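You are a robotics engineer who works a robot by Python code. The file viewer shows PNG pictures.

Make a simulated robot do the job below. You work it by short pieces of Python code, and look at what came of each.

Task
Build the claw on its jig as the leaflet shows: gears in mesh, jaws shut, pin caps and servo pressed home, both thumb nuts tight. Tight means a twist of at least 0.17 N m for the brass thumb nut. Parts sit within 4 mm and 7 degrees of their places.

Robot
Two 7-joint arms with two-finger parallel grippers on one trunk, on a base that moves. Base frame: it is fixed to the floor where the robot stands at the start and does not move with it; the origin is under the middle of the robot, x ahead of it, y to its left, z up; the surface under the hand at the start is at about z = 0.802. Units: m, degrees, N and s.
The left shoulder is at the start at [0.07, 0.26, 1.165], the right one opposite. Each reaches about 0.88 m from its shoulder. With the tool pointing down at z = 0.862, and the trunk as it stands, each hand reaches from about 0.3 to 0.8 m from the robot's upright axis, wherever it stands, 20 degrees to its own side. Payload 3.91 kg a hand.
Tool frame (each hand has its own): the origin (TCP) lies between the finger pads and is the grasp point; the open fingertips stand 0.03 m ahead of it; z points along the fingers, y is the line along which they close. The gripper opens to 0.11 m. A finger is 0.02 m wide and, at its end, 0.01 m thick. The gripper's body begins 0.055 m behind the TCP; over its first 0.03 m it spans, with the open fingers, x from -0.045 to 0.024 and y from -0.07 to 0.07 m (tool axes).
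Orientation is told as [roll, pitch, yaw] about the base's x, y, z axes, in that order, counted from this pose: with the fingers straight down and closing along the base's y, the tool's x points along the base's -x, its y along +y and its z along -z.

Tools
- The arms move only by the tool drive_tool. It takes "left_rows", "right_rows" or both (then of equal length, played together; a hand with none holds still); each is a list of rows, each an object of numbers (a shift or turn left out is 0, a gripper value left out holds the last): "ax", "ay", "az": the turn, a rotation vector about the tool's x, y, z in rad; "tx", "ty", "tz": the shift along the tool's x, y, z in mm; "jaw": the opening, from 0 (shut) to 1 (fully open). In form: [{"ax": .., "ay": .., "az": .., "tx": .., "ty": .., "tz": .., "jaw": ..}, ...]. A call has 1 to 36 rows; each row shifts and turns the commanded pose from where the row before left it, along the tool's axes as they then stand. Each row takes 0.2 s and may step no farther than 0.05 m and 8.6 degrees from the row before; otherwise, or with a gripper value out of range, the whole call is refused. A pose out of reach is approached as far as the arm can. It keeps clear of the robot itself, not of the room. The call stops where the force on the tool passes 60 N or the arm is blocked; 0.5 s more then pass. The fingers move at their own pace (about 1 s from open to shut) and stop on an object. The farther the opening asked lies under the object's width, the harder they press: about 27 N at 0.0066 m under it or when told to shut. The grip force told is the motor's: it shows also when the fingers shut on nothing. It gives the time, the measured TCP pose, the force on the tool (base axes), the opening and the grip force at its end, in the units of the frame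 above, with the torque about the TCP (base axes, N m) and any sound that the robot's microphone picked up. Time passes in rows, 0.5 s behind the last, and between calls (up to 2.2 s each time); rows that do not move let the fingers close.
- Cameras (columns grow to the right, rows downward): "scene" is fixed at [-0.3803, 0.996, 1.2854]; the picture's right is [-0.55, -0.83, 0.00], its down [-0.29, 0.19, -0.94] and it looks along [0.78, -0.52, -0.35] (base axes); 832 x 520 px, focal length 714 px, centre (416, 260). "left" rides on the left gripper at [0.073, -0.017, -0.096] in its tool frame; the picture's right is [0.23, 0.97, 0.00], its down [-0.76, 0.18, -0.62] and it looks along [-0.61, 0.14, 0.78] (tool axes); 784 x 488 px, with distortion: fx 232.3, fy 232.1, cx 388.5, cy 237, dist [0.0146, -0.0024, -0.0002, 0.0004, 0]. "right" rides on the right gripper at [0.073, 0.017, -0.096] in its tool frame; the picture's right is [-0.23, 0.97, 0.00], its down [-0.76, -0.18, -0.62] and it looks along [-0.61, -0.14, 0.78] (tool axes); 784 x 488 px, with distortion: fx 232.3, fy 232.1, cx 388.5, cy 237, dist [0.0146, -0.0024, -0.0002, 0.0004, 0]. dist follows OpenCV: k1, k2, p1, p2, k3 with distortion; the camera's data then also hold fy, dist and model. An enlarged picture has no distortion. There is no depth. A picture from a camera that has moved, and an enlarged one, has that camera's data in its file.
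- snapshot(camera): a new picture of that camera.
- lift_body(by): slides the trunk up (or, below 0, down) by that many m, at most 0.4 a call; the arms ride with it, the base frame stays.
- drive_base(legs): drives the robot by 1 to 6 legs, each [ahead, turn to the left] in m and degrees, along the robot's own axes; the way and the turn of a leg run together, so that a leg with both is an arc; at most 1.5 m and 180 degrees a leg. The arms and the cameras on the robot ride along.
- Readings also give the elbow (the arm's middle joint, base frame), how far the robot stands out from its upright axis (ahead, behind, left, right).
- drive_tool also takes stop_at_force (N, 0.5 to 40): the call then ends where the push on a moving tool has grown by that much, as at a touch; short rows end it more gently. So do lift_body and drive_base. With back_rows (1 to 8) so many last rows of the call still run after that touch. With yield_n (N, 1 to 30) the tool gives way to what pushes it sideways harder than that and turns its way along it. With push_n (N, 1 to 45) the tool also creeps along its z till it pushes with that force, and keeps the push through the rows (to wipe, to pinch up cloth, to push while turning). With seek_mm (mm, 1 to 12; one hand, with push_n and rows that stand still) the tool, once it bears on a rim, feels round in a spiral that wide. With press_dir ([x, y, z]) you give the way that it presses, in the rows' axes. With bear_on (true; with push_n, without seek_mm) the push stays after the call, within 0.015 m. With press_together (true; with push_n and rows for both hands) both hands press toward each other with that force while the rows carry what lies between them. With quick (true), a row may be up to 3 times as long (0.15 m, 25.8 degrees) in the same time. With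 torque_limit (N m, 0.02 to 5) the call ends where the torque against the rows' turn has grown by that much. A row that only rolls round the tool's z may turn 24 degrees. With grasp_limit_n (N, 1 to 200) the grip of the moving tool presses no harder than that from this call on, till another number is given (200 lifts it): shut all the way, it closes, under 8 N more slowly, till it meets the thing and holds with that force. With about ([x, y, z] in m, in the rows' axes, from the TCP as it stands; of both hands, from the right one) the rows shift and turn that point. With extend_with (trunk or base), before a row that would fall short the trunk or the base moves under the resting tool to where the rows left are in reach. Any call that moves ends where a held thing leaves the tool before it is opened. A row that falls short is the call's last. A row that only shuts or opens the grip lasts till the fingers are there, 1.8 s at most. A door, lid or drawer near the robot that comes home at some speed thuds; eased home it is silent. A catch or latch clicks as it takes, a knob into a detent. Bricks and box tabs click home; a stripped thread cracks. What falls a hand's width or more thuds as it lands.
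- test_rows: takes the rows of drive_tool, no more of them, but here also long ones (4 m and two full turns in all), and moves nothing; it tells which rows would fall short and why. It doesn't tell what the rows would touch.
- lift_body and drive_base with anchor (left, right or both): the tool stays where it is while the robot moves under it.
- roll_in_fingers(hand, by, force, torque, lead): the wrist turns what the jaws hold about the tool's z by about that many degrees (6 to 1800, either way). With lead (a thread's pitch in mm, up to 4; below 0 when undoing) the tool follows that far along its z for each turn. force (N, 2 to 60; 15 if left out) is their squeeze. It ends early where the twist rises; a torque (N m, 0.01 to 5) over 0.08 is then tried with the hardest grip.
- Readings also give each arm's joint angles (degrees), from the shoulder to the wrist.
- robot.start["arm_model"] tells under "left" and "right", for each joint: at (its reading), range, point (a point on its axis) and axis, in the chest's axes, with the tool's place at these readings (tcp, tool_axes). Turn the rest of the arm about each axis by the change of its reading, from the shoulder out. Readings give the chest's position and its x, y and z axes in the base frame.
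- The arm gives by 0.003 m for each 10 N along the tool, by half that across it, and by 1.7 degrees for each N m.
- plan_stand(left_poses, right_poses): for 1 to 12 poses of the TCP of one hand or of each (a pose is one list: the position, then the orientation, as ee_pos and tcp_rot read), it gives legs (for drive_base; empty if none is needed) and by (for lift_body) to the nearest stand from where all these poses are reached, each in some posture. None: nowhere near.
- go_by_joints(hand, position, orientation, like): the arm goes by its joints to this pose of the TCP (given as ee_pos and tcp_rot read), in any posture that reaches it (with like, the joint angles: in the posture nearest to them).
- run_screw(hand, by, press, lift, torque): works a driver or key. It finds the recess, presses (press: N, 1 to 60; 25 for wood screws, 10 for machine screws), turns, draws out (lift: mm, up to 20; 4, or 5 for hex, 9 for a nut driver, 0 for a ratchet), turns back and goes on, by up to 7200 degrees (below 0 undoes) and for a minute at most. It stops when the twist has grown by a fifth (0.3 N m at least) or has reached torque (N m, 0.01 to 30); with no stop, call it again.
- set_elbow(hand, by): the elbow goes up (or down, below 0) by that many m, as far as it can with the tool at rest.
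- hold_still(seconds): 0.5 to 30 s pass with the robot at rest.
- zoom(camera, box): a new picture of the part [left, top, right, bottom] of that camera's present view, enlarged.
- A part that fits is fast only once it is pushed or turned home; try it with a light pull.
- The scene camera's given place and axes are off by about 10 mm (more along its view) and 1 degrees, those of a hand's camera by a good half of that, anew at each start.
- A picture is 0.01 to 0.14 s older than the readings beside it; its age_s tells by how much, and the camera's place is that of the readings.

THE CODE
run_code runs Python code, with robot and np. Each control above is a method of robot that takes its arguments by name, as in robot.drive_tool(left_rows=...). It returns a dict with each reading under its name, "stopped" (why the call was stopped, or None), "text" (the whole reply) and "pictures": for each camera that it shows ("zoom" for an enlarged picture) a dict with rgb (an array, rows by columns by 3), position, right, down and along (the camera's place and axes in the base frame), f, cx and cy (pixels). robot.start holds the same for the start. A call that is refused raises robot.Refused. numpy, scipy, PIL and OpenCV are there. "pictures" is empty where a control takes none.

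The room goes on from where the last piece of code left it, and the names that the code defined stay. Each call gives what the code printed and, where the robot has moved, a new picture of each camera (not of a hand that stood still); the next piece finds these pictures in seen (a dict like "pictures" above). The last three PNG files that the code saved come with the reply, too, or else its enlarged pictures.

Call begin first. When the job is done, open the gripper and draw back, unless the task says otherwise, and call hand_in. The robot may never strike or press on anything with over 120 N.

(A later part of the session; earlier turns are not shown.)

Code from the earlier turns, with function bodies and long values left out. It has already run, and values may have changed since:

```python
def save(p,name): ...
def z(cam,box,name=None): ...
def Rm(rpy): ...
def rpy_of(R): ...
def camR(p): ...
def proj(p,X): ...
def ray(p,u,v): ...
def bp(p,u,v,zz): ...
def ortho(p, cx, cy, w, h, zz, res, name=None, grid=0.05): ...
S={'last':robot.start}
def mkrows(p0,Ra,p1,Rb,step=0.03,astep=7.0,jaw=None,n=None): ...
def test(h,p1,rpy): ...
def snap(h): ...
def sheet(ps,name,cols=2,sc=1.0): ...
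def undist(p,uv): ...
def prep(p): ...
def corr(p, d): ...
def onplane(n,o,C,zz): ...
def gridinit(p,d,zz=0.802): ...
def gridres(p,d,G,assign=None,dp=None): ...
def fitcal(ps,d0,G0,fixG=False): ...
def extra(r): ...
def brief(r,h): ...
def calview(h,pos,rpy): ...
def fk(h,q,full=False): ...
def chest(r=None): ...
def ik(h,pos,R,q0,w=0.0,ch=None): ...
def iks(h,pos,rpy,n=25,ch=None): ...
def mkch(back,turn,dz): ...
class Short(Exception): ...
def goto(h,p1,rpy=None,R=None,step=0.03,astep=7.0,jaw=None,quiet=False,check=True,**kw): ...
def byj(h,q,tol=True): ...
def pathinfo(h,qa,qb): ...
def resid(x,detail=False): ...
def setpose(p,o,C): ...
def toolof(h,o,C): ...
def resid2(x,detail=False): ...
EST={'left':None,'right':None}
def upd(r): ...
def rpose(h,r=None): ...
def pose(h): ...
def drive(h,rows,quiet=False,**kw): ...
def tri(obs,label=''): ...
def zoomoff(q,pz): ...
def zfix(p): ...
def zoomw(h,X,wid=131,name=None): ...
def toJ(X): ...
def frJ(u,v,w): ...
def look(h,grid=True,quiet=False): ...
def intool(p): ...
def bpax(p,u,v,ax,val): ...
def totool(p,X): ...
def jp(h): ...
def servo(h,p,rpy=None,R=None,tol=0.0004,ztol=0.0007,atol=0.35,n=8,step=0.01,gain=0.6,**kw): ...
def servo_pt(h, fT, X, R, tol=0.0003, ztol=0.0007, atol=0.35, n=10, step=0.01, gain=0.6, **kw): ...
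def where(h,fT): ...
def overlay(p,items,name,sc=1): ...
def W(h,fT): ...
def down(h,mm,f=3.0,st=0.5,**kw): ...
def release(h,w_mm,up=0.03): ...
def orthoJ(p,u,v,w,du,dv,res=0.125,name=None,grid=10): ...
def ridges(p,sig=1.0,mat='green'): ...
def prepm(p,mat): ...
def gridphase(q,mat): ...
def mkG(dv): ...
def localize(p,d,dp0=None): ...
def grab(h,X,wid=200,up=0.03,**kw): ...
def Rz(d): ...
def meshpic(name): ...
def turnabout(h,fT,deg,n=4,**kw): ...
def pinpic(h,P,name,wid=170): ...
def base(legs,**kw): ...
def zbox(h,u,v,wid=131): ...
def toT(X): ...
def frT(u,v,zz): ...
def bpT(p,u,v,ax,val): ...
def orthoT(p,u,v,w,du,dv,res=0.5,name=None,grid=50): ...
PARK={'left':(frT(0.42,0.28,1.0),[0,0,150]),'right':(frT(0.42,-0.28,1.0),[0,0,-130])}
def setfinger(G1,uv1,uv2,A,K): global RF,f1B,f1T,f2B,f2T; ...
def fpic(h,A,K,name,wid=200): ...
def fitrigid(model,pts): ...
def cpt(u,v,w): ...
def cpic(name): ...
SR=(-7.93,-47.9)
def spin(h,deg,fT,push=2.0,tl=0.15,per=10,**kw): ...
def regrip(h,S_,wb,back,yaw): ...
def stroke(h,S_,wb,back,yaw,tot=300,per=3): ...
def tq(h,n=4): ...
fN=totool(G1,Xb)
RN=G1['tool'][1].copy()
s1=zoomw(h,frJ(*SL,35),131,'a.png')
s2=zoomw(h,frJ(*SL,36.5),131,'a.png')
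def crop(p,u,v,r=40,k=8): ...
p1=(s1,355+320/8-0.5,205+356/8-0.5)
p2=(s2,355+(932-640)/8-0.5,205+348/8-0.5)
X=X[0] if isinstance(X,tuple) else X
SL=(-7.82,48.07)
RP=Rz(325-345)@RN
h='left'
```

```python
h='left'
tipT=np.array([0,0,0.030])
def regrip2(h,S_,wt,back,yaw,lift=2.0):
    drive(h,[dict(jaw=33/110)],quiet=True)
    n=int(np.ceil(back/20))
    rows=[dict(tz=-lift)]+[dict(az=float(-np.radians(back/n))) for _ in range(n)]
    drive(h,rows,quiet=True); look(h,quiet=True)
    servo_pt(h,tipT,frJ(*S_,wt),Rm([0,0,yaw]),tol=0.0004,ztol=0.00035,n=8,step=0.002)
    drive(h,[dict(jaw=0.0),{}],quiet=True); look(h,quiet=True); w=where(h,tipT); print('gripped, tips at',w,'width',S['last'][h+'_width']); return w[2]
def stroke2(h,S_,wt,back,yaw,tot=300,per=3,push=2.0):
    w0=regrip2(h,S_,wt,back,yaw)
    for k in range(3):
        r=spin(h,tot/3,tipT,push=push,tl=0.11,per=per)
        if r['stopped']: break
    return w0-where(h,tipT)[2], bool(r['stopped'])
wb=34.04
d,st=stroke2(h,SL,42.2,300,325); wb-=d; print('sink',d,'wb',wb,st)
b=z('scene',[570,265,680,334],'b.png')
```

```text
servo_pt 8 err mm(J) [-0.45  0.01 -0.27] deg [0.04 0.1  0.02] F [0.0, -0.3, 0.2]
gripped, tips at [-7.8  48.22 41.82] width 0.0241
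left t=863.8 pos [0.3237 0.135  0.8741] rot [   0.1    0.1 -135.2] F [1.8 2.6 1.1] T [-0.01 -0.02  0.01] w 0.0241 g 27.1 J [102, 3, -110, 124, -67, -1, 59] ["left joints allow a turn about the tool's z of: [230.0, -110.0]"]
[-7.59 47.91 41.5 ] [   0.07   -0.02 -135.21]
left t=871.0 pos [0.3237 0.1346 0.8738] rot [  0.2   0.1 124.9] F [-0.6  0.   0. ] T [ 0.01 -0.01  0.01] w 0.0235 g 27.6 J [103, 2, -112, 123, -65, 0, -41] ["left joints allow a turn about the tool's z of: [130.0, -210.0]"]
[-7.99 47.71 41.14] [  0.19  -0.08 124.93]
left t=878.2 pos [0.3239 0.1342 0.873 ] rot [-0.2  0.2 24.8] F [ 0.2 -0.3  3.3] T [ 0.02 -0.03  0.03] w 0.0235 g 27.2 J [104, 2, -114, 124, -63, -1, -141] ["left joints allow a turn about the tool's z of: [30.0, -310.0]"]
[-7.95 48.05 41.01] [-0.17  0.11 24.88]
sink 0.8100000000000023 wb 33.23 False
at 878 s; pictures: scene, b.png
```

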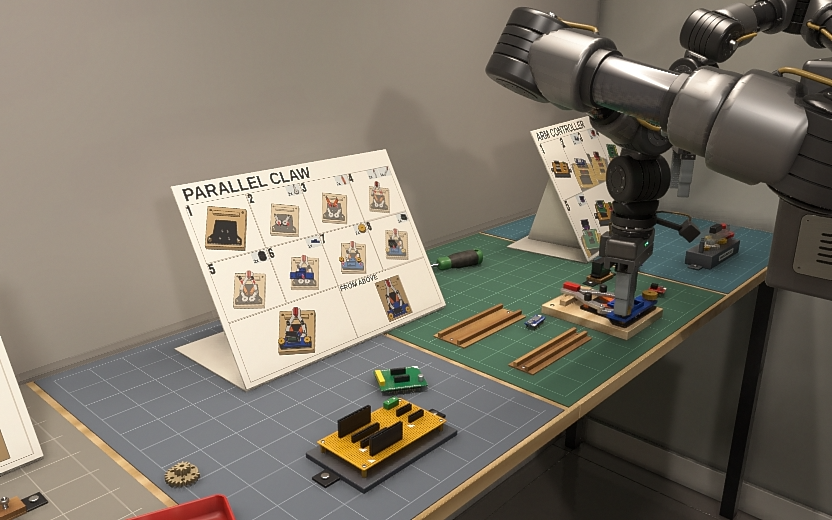

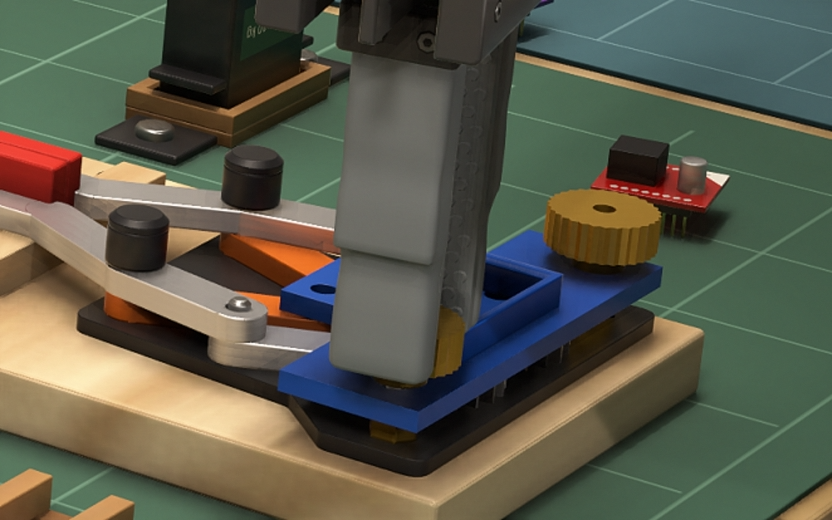

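```python
h='left'
for i in range(2):
    d,st=stroke2(h,SL,42.0,300,325); wb-=d; print('sink',d,'wb',wb,st)
    if st: break
a=zoomw(h,frJ(*SL,40),160,'a.png'); b=z('scene',[570,265,680,334],'b.png')
```

```text
servo_pt 1 err mm(J) [ 0.31  0.13 -0.16] deg [-0.06 -0.   -0.07] F [-0.1, 0.2, 0.4]
gripped, tips at [-8.18 48.64 41.76] width 0.0237
left t=891.3 pos [0.3245 0.1351 0.8734] rot [   0.2    0.  -135.1] F [2.3 1.9 2. ] T [ 0.   -0.1   0.04] w 0.0237 g 26.9 J [100, 4, -107, 124, -70, -1, 59] ["left joints allow a turn about the tool's z of: [230.0, -110.0]"]
[-7.31 48.08 41.37] [   0.24    0.06 -135.05]
left t=898.4 pos [0.3235 0.1343 0.8733] rot [  0.    0.3 125. ] F [ 3.7 -1.4  0. ] T [-0.04  0.01  0.01] w 0.0234 g 27.0 J [101, 4, -109, 124, -69, -1, -41] ["left joints allow a turn about the tool's z of: [130.0, -210.0]"]
[-7.92 47.6  40.93] [  0.03   0.26 125.11]
left t=905.6 pos [0.323  0.1345 0.873 ] rot [-0.3  0.2 25.1] F [ 2.2 -1.2  3. ] T [0.01 0.   0.01] w 0.0234 g 27.6 J [102, 3, -110, 124, -67, 0, -141] ["left joints allow a turn about the tool's z of: [30.0, -310.0]"]
[-8.08 48.07 40.8 ] [-0.26  0.26 25.06]
sink 0.9600000000000009 wb 32.269999999999996 False
servo_pt 5 err mm(J) [0.19 0.07 0.15] deg [-0.13 -0.01 -0.18] F [0.1, 0.4, 0.4]
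gripped, tips at [-7.57 47.97 42.2 ] width 0.0233
left t=920.5 pos [0.3228 0.1344 0.8748] rot [  -0.1    0.  -135. ] F [-0.3  1.7  3.6] T [0.07 0.04 0.01] w 0.0233 g 26.4 J [100, 3, -109, 123, -69, -1, 58] ["left joints allow a turn about the tool's z of: [230.0, -110.0]"]
[-7.83 47.78 41.99] [  -0.14   -0.09 -134.87]
left t=927.7 pos [0.3228 0.1343 0.8745] rot [  0.   -0.1 124.9] F [0.2 0.7 4.1] T [0.05 0.   0.01] w 0.0233 g 27.3 J [102, 3, -110, 123, -68, -1, -41] ["left joints allow a turn about the tool's z of: [130.0, -210.0]"]
[-8.04 47.93 41.68] [  0.07  -0.14 125.12]
left t=934.9 pos [0.3239 0.1351 0.8733] rot [ 0.1  0.2 25. ] F [-1.6  0.7  0.6] T [-0.01 -0.01  0.05] w 0.0233 g 27.5 J [103, 2, -112, 123, -65, 0, -141] ["left joints allow a turn about the tool's z of: [30.0, -310.0]"]
[-7.75 48.14 41.56] [ 0.1   0.22 25.15]
sink 0.6400000000000006 wb 31.629999999999995 False
at 935 s; pictures: scene, a.png, b.png
```

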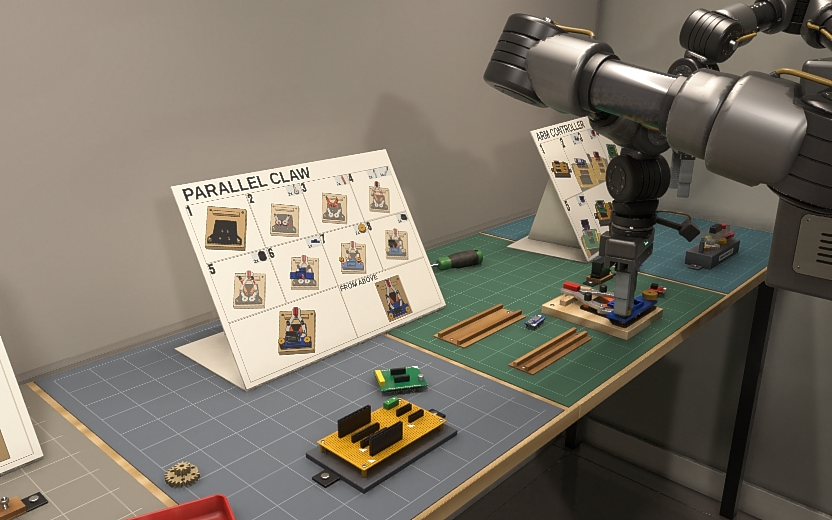

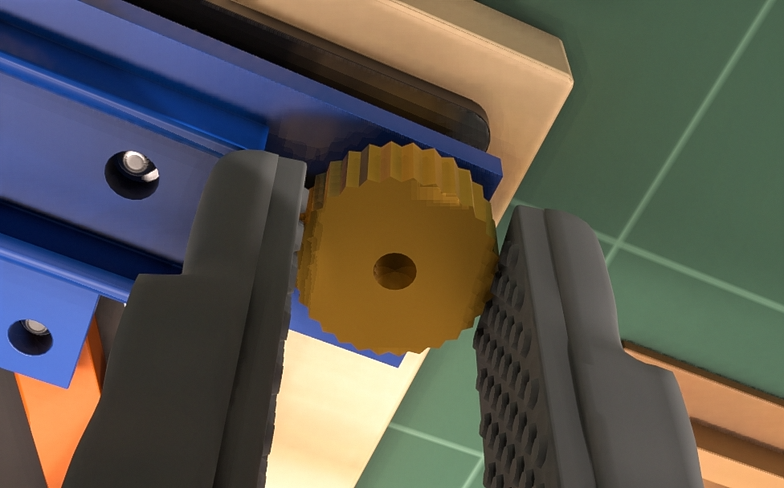

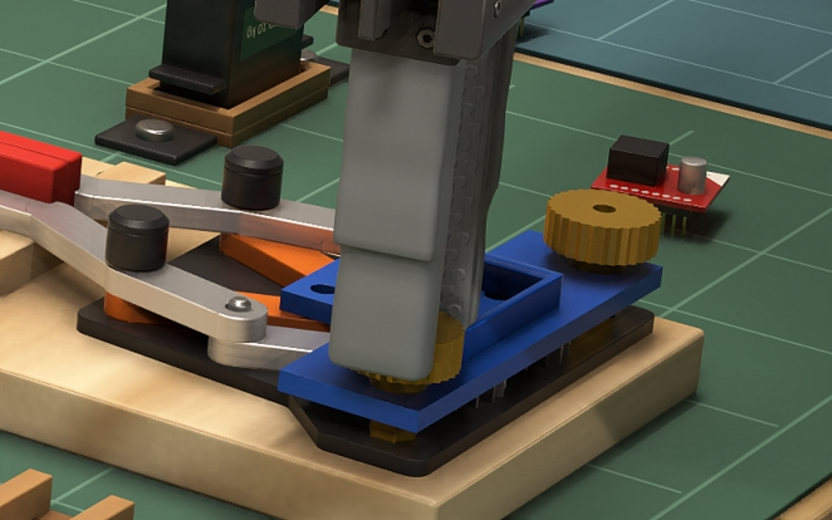

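```python
h='left'
d,st=stroke2(h,SL,41.7,300,325); wb-=d; print('sink',d,'wb',wb,st)
a=zoomw(h,frJ(*SL,40),160,'a.png'); b=z('scene',[570,265,680,334],'b.png')
```

```text
servo_pt 5 err mm(J) [-0.03 -0.03  0.2 ] deg [-0.09  0.04  0.19] F [0.2, -0.2, 0.6]
gripped, tips at [-7.69 48.1  41.77] width 0.0237
left t=949.3 pos [0.3246 0.1353 0.8729] rot [   0.1    0.1 -135. ] F [ 2.6 -1.9  2.7] T [0.   0.02 0.05] w 0.0237 g 27.0 J [101, 3, -110, 124, -68, -1, 59] ["left joints allow a turn about the tool's z of: [230.0, -110.0]"]
[-7.69 47.89 41.52] [   0.05    0.01 -134.91]
left t=956.5 pos [0.3236 0.1352 0.8728] rot [ -0.1  -0.1 125.6] F [ 1.4 -2.2  0.8] T [-0.09 -0.06  0.02] w 0.0237 g 26.7 J [102, 3, -111, 124, -67, -1, -40] ["left joints allow a turn about the tool's z of: [130.0, -210.0]"]
[-8.   47.85 41.13] [ -0.17  -0.14 125.56]
left t=967.0 pos [0.3235 0.1353 0.8725] rot [ 0.  -0.2 30.8] F [0.6 0.5 0.3] T [-0.04 -0.03 -0.04] w 0.0237 g 27.2 J [103, 2, -112, 124, -65, -1, -135] ["left joints allow a turn about the tool's z of: [40.0, -300.0]", 'stopped in row 33 (left hand): the torque grew by the amount asked; the commanded pose is now the measured one']
[-7.79 48.14 40.98] [ 0.02 -0.14 30.87]
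sink 0.7900000000000063 wb 30.83999999999999 True
at 967 s; pictures: scene, left, a.png, b.png
```

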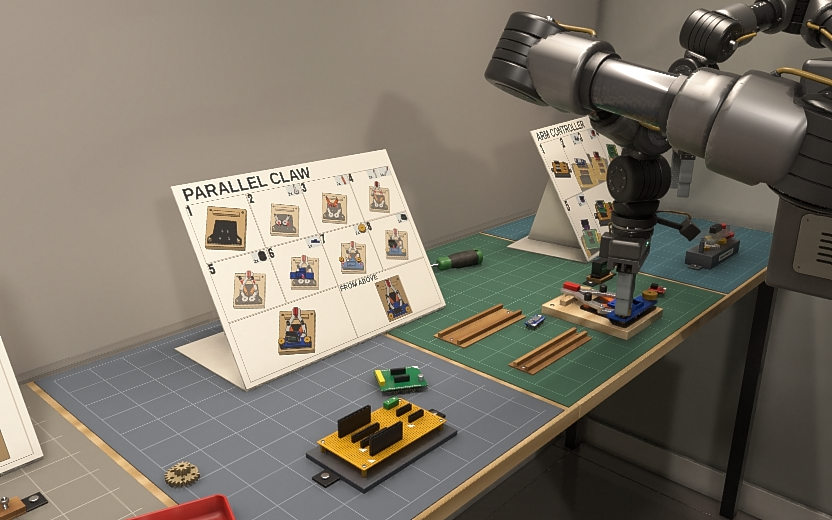

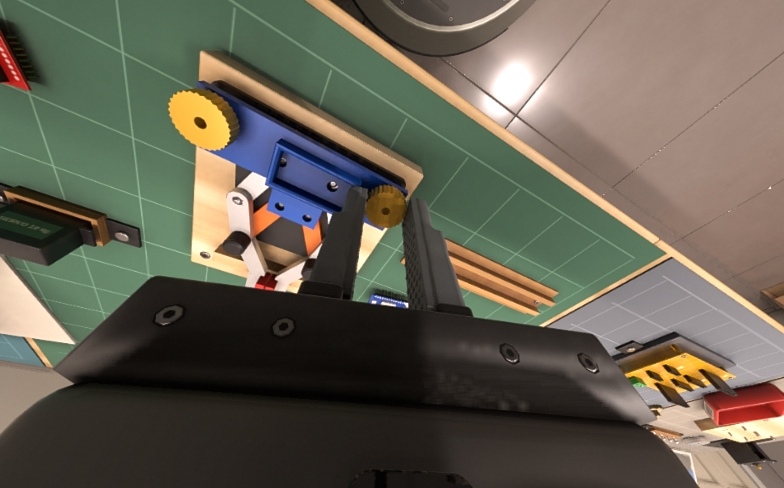

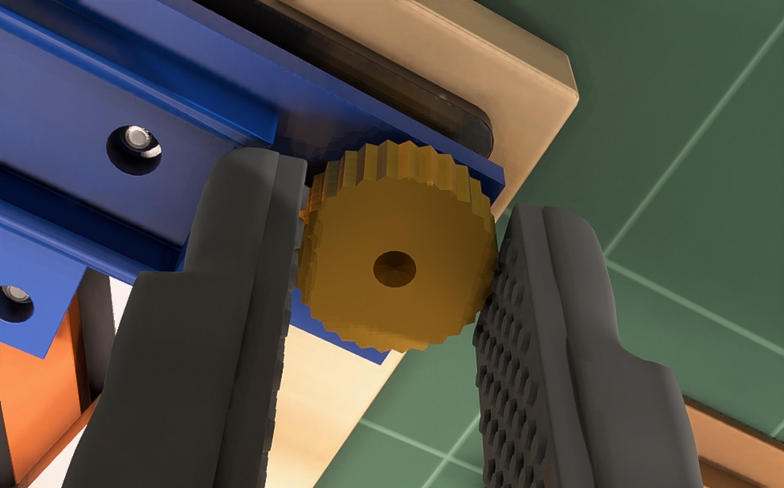

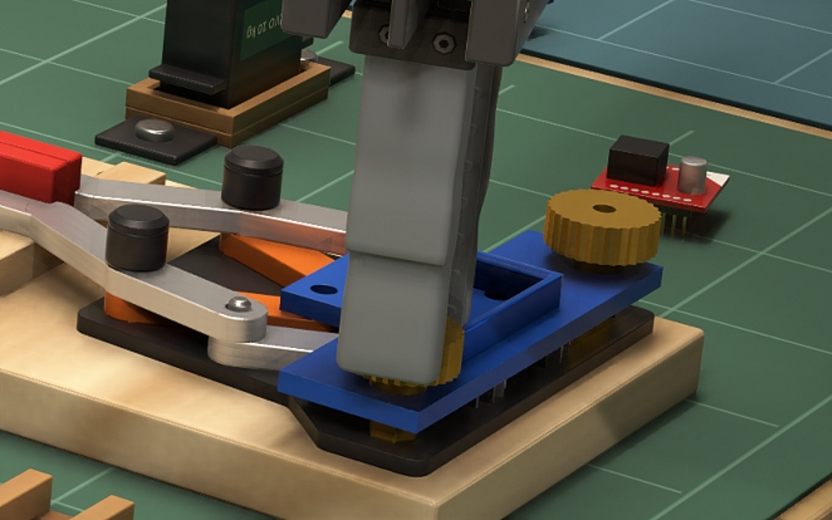

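```python
h='left'
regrip2(h,SL,38.7,283,314)
def tighten(h,nsteps,per=5,lim=0.24,tl=0.27):
    out=[]
    for k in range(nsteps):
        r=drive(h,[dict(az=float(np.radians(1.0)))]*per,about=[0,0,0.03],torque_limit=tl,quiet=True)
        out.append(r[h+'_torque'][2])
        print(k,r['stopped'],r[h+'_torque'],r[h+'_tcp_rot'],r[h+'_wrist_force'],[x for x in extra(r) if 'joints allow' not in x])
        if r['stopped'] or (len(out)>=2 and np.mean(out[-2:])>lim): break
    look(h,quiet=True); print(where(h,tipT),rpy_of(EST[h][1]))
look(h,quiet=True); a=zoomw(h,frJ(*SL,44),131,'a.png')
tighten(h,9)
b=zoomw(h,frJ(*SL,44),131,'b.png')
```

```text
servo_pt 2 err mm(J) [-0.2   0.16 -0.35] deg [ 0.14 -0.07 -0.02] F [-0.4, 0.7, -0.3]
gripped, tips at [-7.77 48.28 38.33] width 0.0239
0 None [-0.02, -0.05, 0.06] [0.4, -0.1, -50.6] [2.9, 1.1, -0.5] []
1 None [0.06, -0.06, 0.09] [0.3, -0.2, -55.6] [2.9, 1.9, 1.2] []
2 None [0.04, 0.01, 0.18] [0.1, 0.0, -60.7] [-0.8, -0.2, 0.5] []
3 None [0.08, -0.01, 0.15] [0.1, 0.1, -65.3] [1.0, 1.9, 1.1] []
4 None [-0.02, 0.03, 0.17] [0.0, 0.0, -70.6] [0.1, 0.7, 0.0] []
5 None [-0.01, -0.04, 0.23] [0.4, -0.1, -75.6] [2.5, 0.9, 0.5] []
6 None [0.04, 0.01, 0.16] [0.3, -0.1, -80.5] [0.0, 1.0, 0.7] []
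7 None [0.04, -0.06, 0.15] [0.2, -0.3, -85.5] [1.3, -1.2, -0.5] []
8 None [0.01, -0.01, 0.18] [0.0, 0.0, -90.5] [-1.0, 0.3, 0.4] []
[-7.62 48.11 38.16] [  0.0025  -0.1082 -90.4968]
at 985 s; pictures: scene, left, a.png, b.png
```

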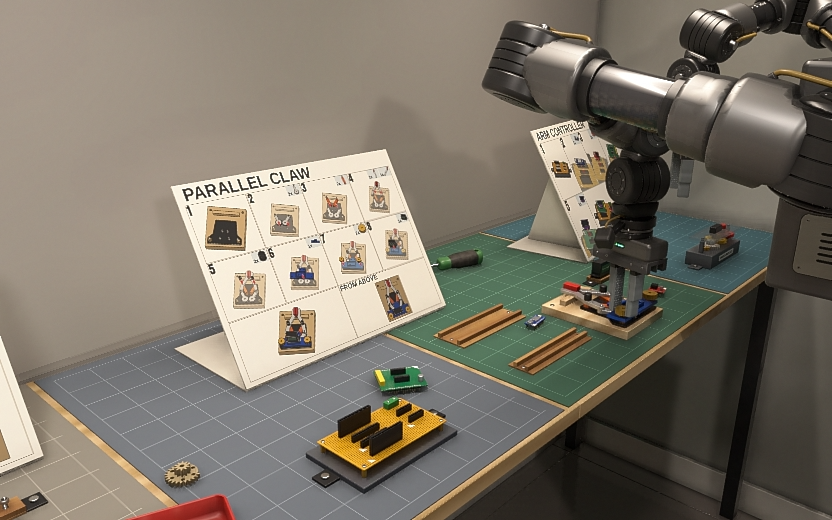

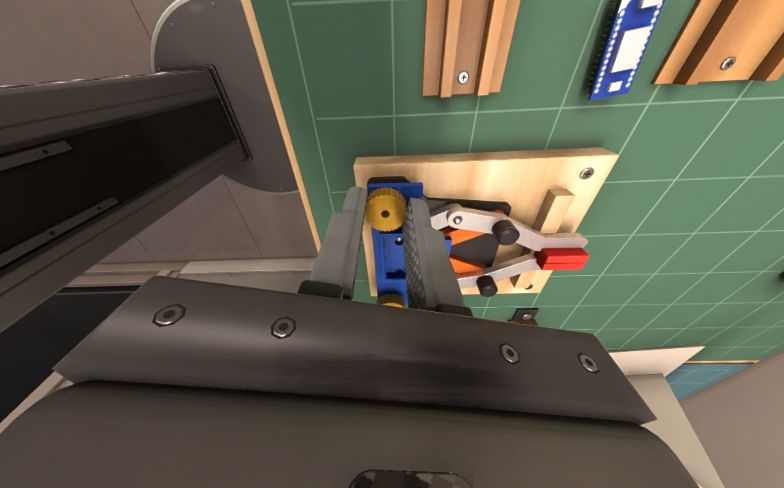

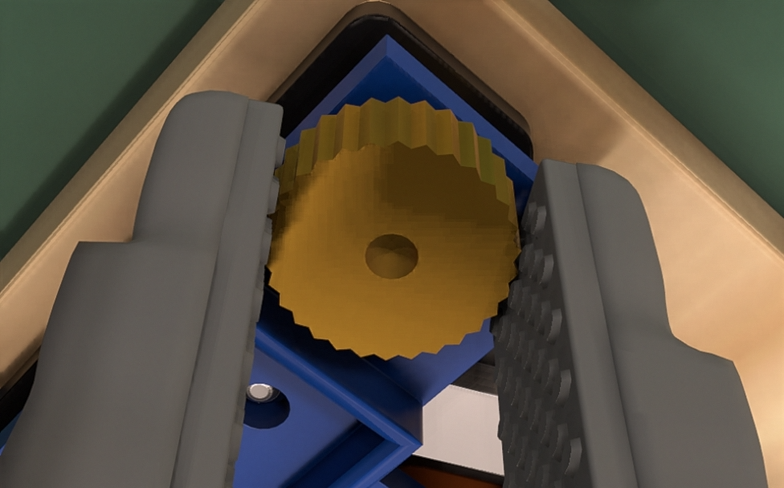

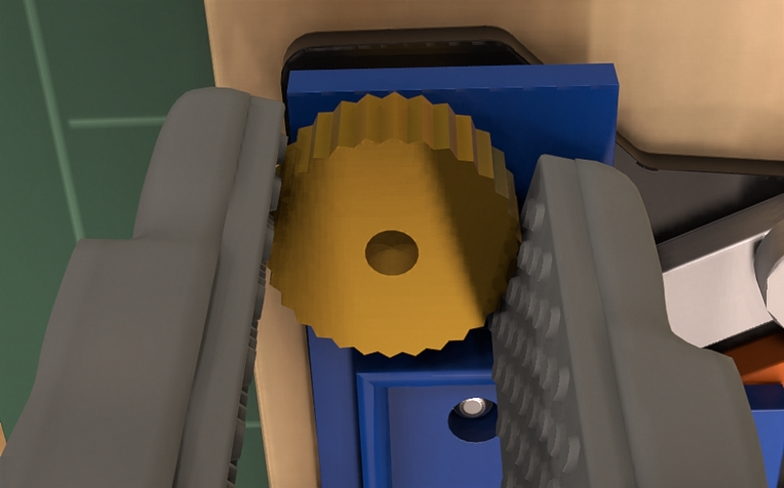

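```python
h='left'
regrip2(h,SL,38.5,44,314,lift=1.0)
look(h,quiet=True); a=zoomw(h,frJ(*SL,44),131,'a.png')
tighten(h,9,lim=0.245)
b=zoomw(h,frJ(*SL,44),131,'b.png')
```

```text
servo_pt 8 err mm(J) [-0.28 -0.25 -0.07] deg [ 0.02 -0.01  0.11] F [-0.3, 0.4, 0.5]
gripped, tips at [-7.56 47.88 38.4 ] width 0.0238
0 None [-0.04, -0.09, 0.09] [0.2, -0.2, -50.6] [3.0, 0.7, 0.5] []
1 None [0.06, -0.02, 0.07] [0.3, -0.1, -56.0] [1.2, 2.6, 0.4] []
2 None [0.02, -0.01, 0.14] [0.3, -0.2, -60.7] [2.4, -0.7, 1.6] []
3 None [0.0, -0.08, 0.15] [0.0, 0.0, -65.8] [1.6, 0.0, 0.1] []
4 None [0.03, 0.01, 0.2] [0.1, 0.1, -70.5] [0.4, 2.1, -0.7] []
5 None [0.02, -0.01, 0.2] [0.3, 0.0, -75.4] [2.0, -0.6, 0.8] []
6 None [0.01, 0.05, 0.25] [0.1, 0.0, -80.3] [0.0, -0.5, 0.8] []
7 None [-0.03, -0.05, 0.21] [0.2, -0.1, -85.4] [1.7, -1.6, 0.0] []
8 None [0.0, -0.04, 0.21] [0.2, 0.0, -90.2] [-1.3, 0.4, -0.2] []
[-7.55 48.31 38.11] [  0.1268  -0.0667 -90.3272]
at 1004 s; pictures: scene, a.png, b.png
```

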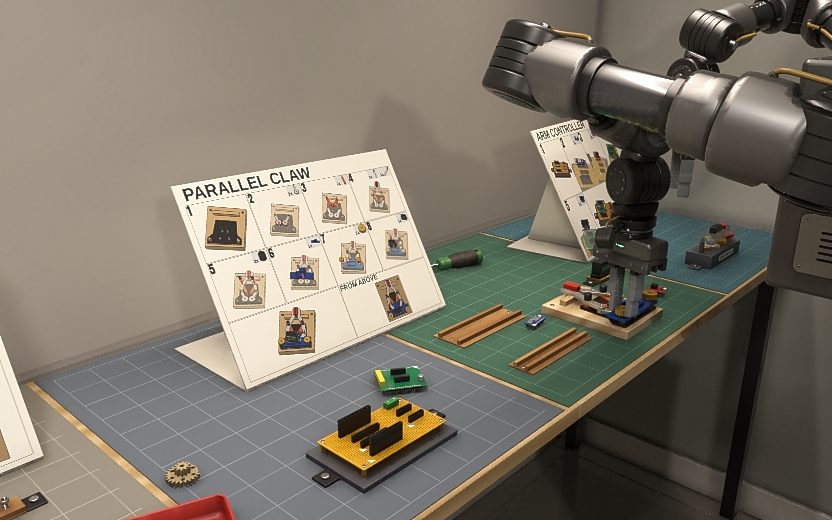

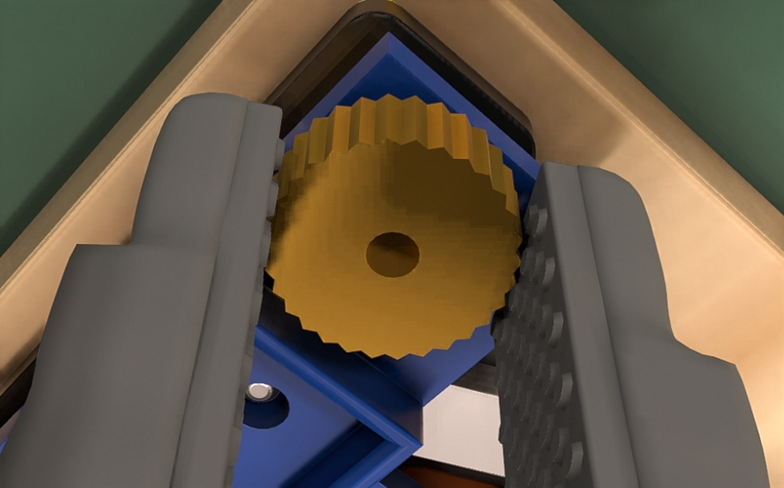

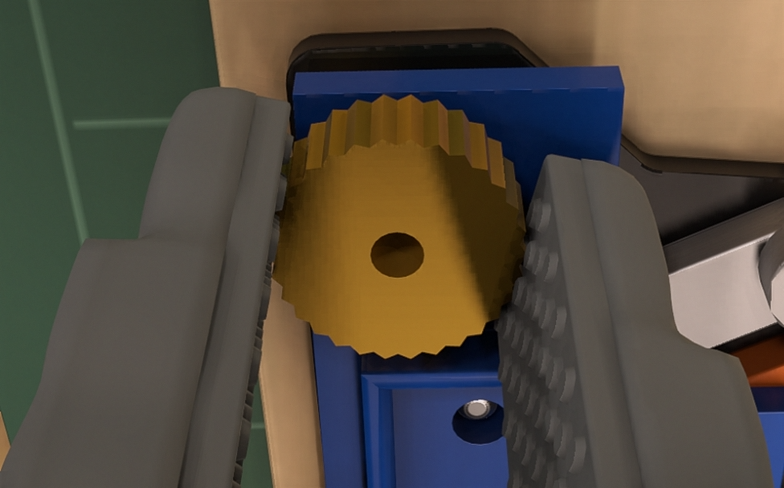

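```python
h='left'
regrip2(h,SL,38.5,25,295,lift=1.0)
print(tq(h,2))
look(h,quiet=True); y0=rpy_of(EST[h][1])[2]; a=zoomw(h,frJ(*SL,44),131,'a.png')
r=drive(h,[dict(az=float(np.radians(1.0)))]*14,about=[0,0,0.03],torque_limit=0.21)
look(h,quiet=True); print('turned',y0-rpy_of(EST[h][1])[2]); b=zoomw(h,frJ(*SL,44),131,'b.png')
```

```text
servo_pt 6 err mm(J) [-0.16 -0.03 -0.16] deg [ 0.01 -0.07  0.09] F [0.0, -0.3, 0.8]
gripped, tips at [-7.64 48.04 38.41] width 0.0236
(array([ 0.025, -0.02 ,  0.025]), [0.94, 0.3, 0.64], -64.8)
left t=1011.0 pos [0.3236 0.1362 0.8707] rot [  0.    0.1 -65.3] F [0.  1.4 0.6] T [ 0.   -0.01 -0.06] w 0.0236 g 26.7 J [101, 3, -111, 123, -67, -2, 128] ["left joints allow a turn about the tool's z of: [300.0, -40.0]", 'stopped in row 3 (left hand): the torque grew by the amount asked; the commanded pose is now the measured one']
turned 0.3914668570539561
at 1011 s; pictures: scene, left, a.png, b.png
```

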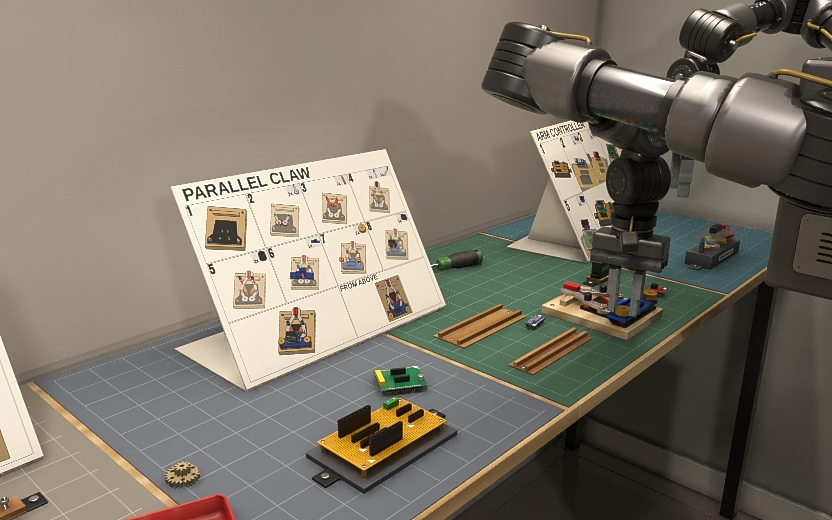

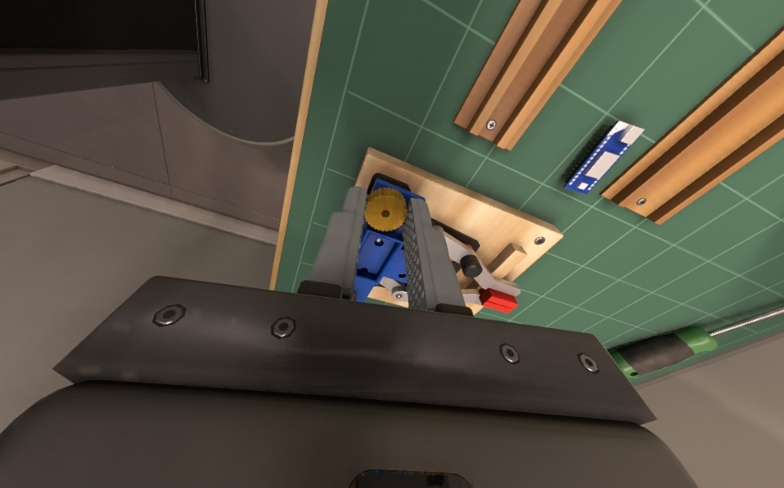

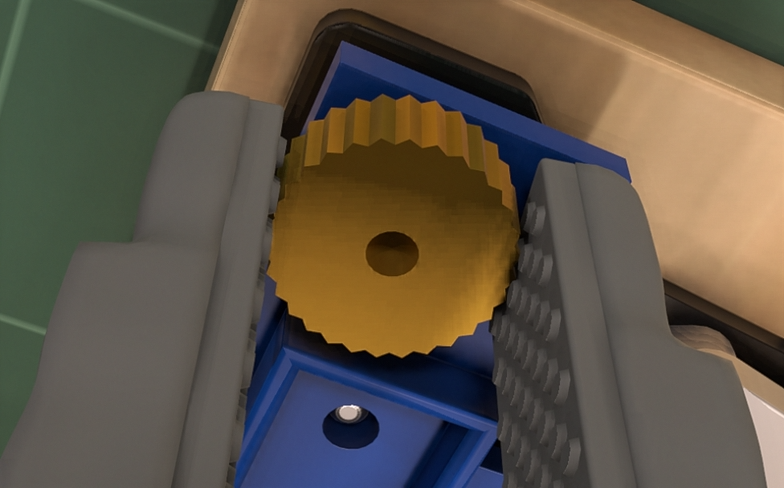

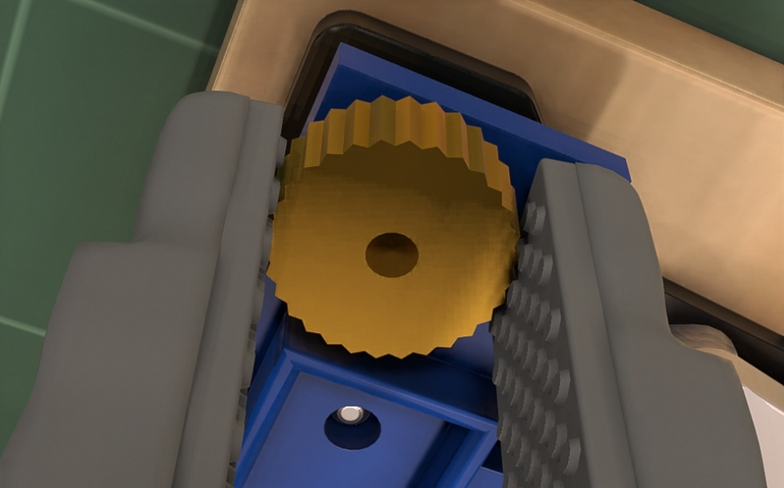

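```python
h='left'
r=drive(h,[dict(az=float(np.radians(1.0)))]*8,about=[0,0,0.03],torque_limit=0.27)
drive(h,[dict(jaw=33/110)],quiet=True); look(h,quiet=True)
tp,tR=pose(h); goto(h,tp+[0,0,0.03],R=tR,step=0.004)
goto(h,frJ(0,10,105),rpy=[0,0,284.3],step=0.01,jaw=0.7)
look(h); P1=zoomw(h,frJ(0,5,36),150,'a.png'); b=z('scene',[570,265,680,334],'b.png')
```

```text
left t=1012.1 pos [0.3237 0.1362 0.8707] rot [  0.1   0.  -66.6] F [-0.2  1.   0.9] T [-0.01 -0.03 -0.02] w 0.0236 g 27.2 J [101, 3, -111, 123, -67, -1, 127] ["left joints allow a turn about the tool's z of: [300.0, -40.0]", 'stopped in row 3 (left hand): the torque grew by the amount asked; the commanded pose is now the measured one']
left t=1014.5 pos [0.3229 0.1358 0.9003] rot [  0.1   0.  -66.6] F [-0.7  0.6  0.6] T [0.05 0.01 0.02] w 0.0325 g 0.1 J [105, 4, -108, 125, -68, 3, 128] ["left joints allow a turn about the tool's z of: [300.0, -40.0]"]
left t=1015.9 pos [0.3429 0.0989 0.9069] rot [ -0.1   0.3 -75.5] F [-0.2  1.1  0.4] T [0.01 0.02 0.01] w 0.0771 g 0.0 J [105, -2, -106, 118, -68, 6, 118] ["left joints allow a turn about the tool's z of: [290.0, -50.0]"]
grid n 3147 rms 0.13 sd 0.01 tool [0.343  0.0986 0.907 ] [ -0.07   0.21 -75.51] minus reading mm [ 0.15 -0.26  0.08]
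at 1016 s; pictures: scene, left, a.png, b.png
```

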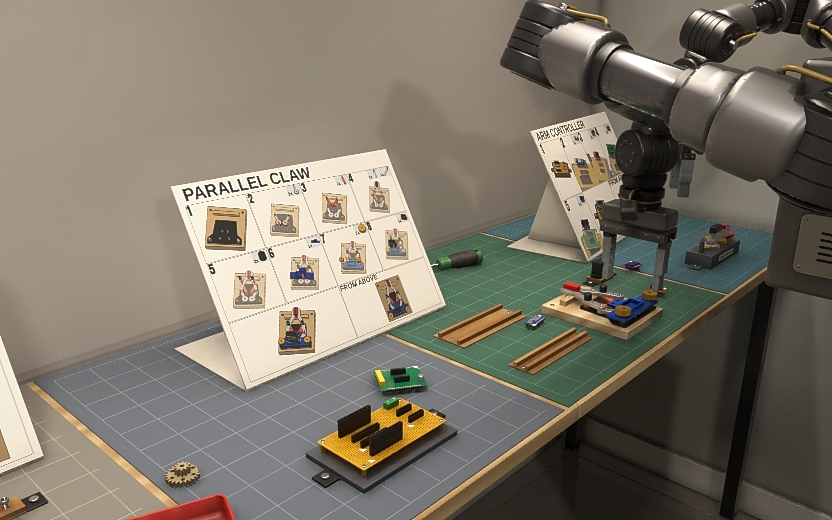

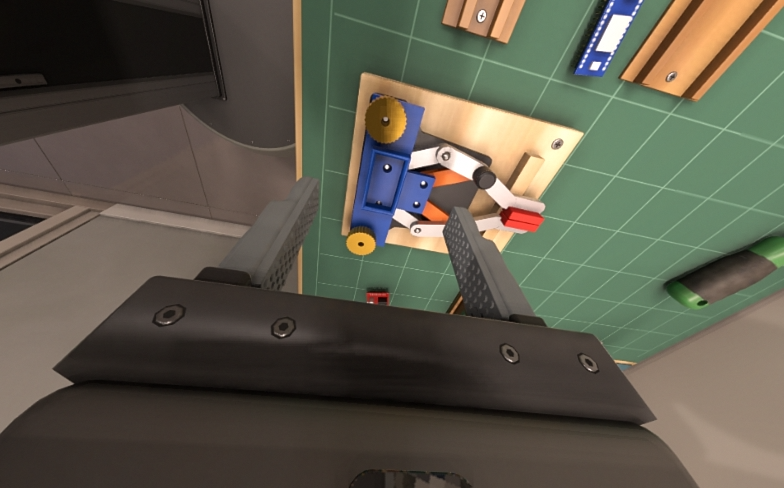

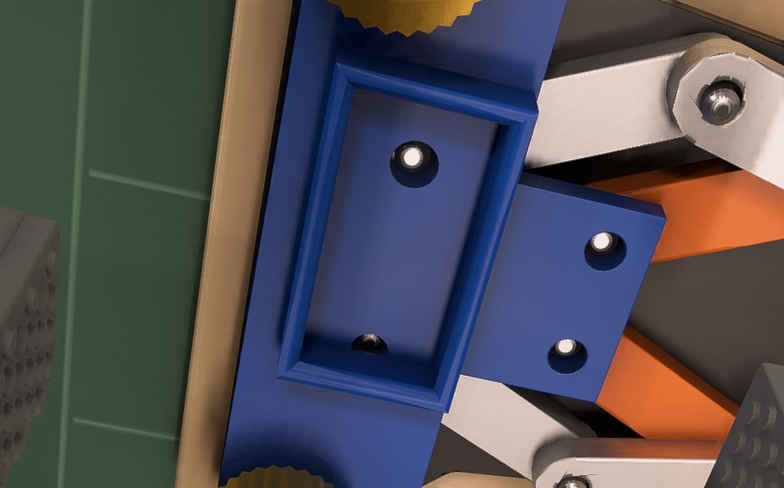

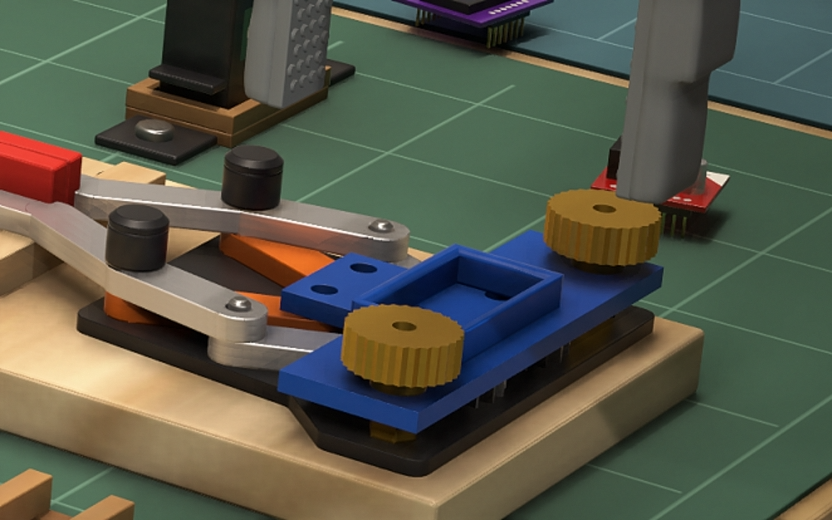

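```python
h='left'
goto(h,frJ(-15,5,110),rpy=[0,0,194.3],step=0.01,astep=7)
look(h); P2=zoomw(h,frJ(0,5,36),150,'a.png')
b=z('scene',[365,205,425,275],'b.png')
c=z('scene',[255,295,345,365],'c.png')
```

```text
left t=1018.9 pos [0.327  0.0931 0.9116] rot [   0.1   -0.1 -166. ] F [-0.5  0.4 -0.4] T [ 0.   -0.03  0.  ] w 0.0771 g 0.2 J [110, -3, -110, 121, -62, 6, 32] ["left joints allow a turn about the tool's z of: [200.0, -140.0]"]
grid n 3133 rms 0.10 sd 0.02 tool [0.3274 0.092  0.9126] [   0.09    0.03 -165.98] minus reading mm [ 0.4  -1.05  0.98]
at 1019 s; pictures: scene, left, a.png, b.png, c.png
```

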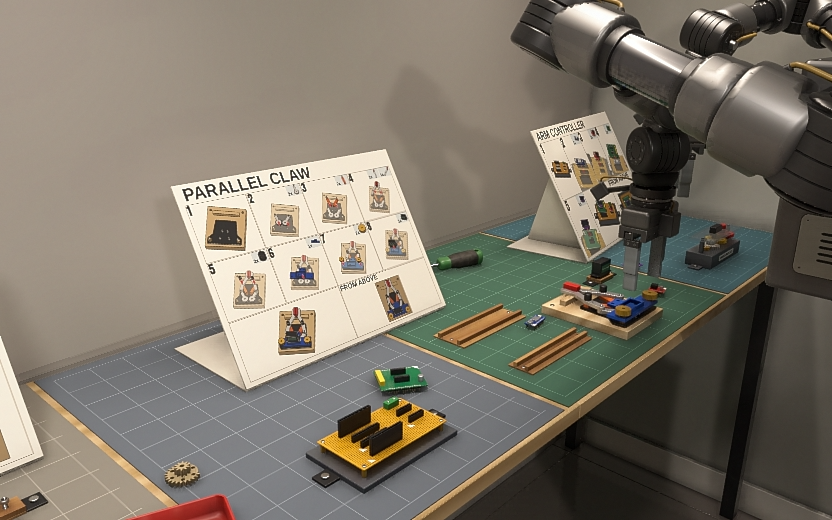

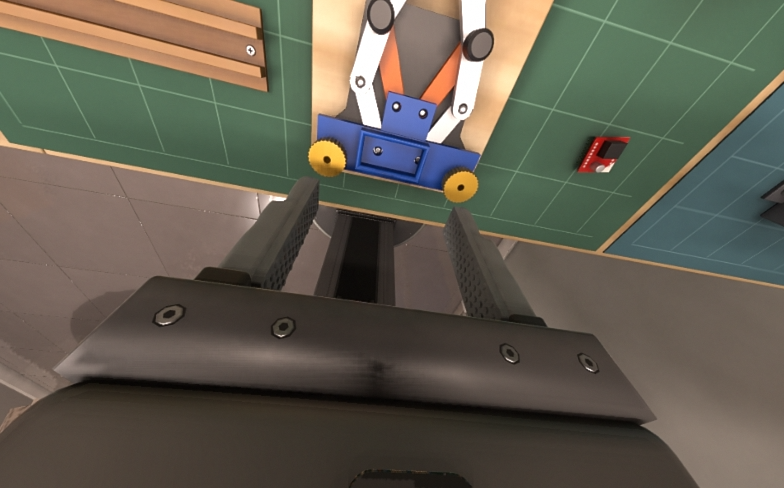

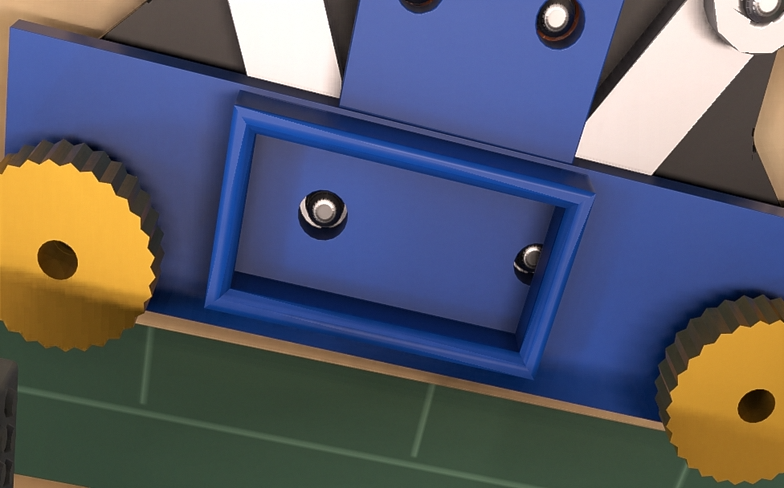

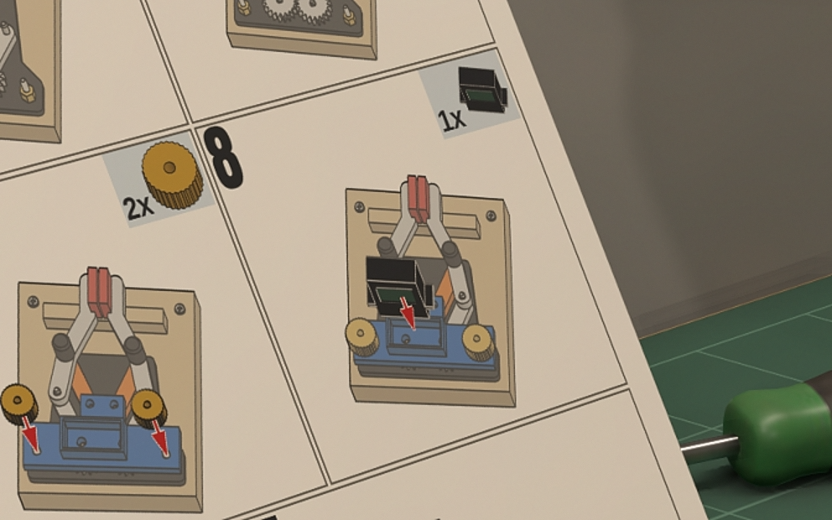

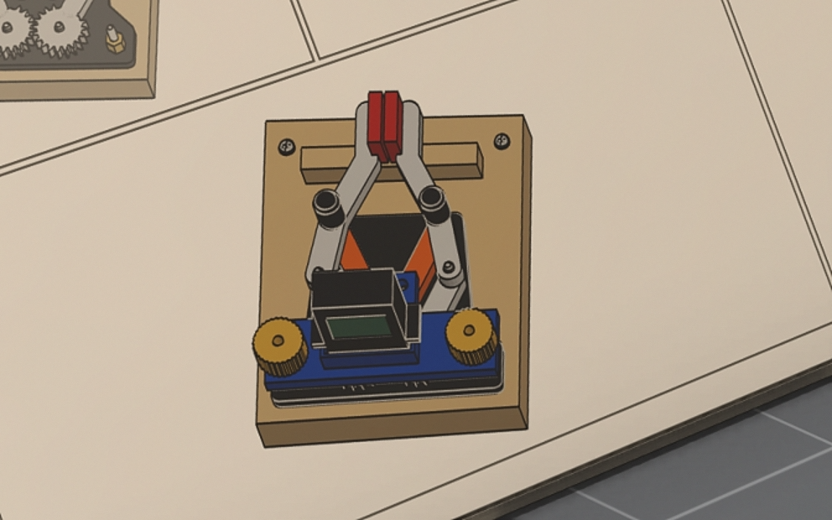

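```python
def T_(a,b):
    X=tri([(P1,*a),(P2,*b)]); return toJ(X)
outer=[T_((335,65),(205,305)),T_((538,115),(235,105)),T_((446,411),(594,196)),T_((277,377),(532,377))]
inner=[T_((355,89),(230,289)),T_((505,125),(255,133)),T_((435,388),(562,208)),T_((300,362),(519,352))]
print(np.round(outer,2)); print(np.round(inner,2)); print(np.mean(outer,0),np.mean(inner,0))
print('hole',T_((414,164),(323,215)))
print('nutL',toJ(bp(P2,57,260,0.8025+0.0448)),'nutR',toJ(bp(P2,756,406,0.8025+0.0448)))
h='left'
tp,tR=pose(h); goto(h,tp+[0,0,0.06],R=tR,step=0.02)
goto(h,PARK['left'][0],rpy=PARK['left'][1],step=0.03,astep=7,jaw=0.6)
h='right'
look(h)
goto(h,frJ(*SR,150),rpy=[0,0,170],step=0.03,astep=7,jaw=34/110)
goto(h,frJ(*SR,90),rpy=[0,0,150],step=0.015,astep=7)
look(h); a=zoomw(h,frJ(*SR,44),131,'a.png'); print(proj(a,frJ(*SR,44.8)))
```

```text
[0.3244 0.1152 0.8416] err px [1.2 1.2]
 [0.3502 0.1214 0.8421] err px [0.3 0.3]
 [0.3607 0.0757 0.8415] err px [0.9 1.1]
 [0.3355 0.0699 0.8418] err px [0. 0.]
 [0.3279 0.1132 0.8409] err px [0.8 0.8]
 [0.3476 0.1177 0.8398] err px [1. 1.]
 [0.3574 0.0784 0.8412] err px [0.5 0.6]
 [0.3377 0.0732 0.8409] err px [0.3 0.4]
[[-12.46  28.83  39.06]
 [ 14.02  28.46  39.59]
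 [ 12.93 -18.41  38.98]
 [-12.91 -17.83  39.3 ]]
[[ -9.6   26.    38.36]
 [ 10.62  25.57  37.3 ]
 [ 10.46 -14.93  38.69]
 [-10.   -15.11  38.42]]
[ 0.3958  5.2626 39.2337] [ 0.3679  5.3837 38.1909]
 [0.3403 0.1052 0.8336] err px [0.6 0.6]
hole [ 0.4871 15.2434 31.0691]
nutL [-8.0271 48.0034 44.8   ] nutR [ -8.1255 -48.3731  44.8   ]
left t=1020.1 pos [0.325  0.0942 0.9713] rot [   0.1    0.2 -165.9] F [ 0.1  0.1 -0.1] T [ 0.   -0.01  0.01] w 0.0771 g 0.0 J [116, -1, -104, 122, -64, 15, 34] ["left joints allow a turn about the tool's z of: [200.0, -140.0]"]
left t=1022.7 pos [0.3383 0.372  0.9976] rot [  0.5   0.  150. ] F [-1.1  0.2  0. ] T [ 0.03  0.04 -0.01] w 0.066 g 0.1 J [124, 40, -118, 125, -71, 18, -53] ["left joints allow a turn about the tool's z of: [120.0, -220.0]"]
grid n 4332 rms 0.11 sd 0.03 tool [ 0.4745 -0.173   1.0019] [   0.12   -0.17 -130.8 ] minus reading mm [1.16 0.07 0.14]
right t=1025.1 pos [0.347  0.042  0.9521] rot [  0.2   0.1 170.2] F [-0.1  0.2 -0.5] T [ 0.02 -0.02  0.  ] w 0.0338 g 0.0 J [115, 4, -108, 127, -63, 11, 56] ["right joints allow a turn about the tool's z of: [110.0, -230.0]"]
right t=1026.4 pos [0.3478 0.0404 0.8917] rot [  0.1   0.1 150. ] F [-1.  -0.5 -1.2] T [ 0.    0.02 -0.03] w 0.0338 g 0.1 J [106, 2, -112, 125, -64, 2, 74] ["right joints allow a turn about the tool's z of: [100.0, -240.0]"]
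grid n 2323 rms 0.11 sd 0.02 tool [0.349  0.0408 0.8923] [  0.08   0.05 149.95] minus reading mm [1.2  0.44 0.63]
[392.5266 247.4882]
at 1026 s; pictures: scene, right, left, a.png
```

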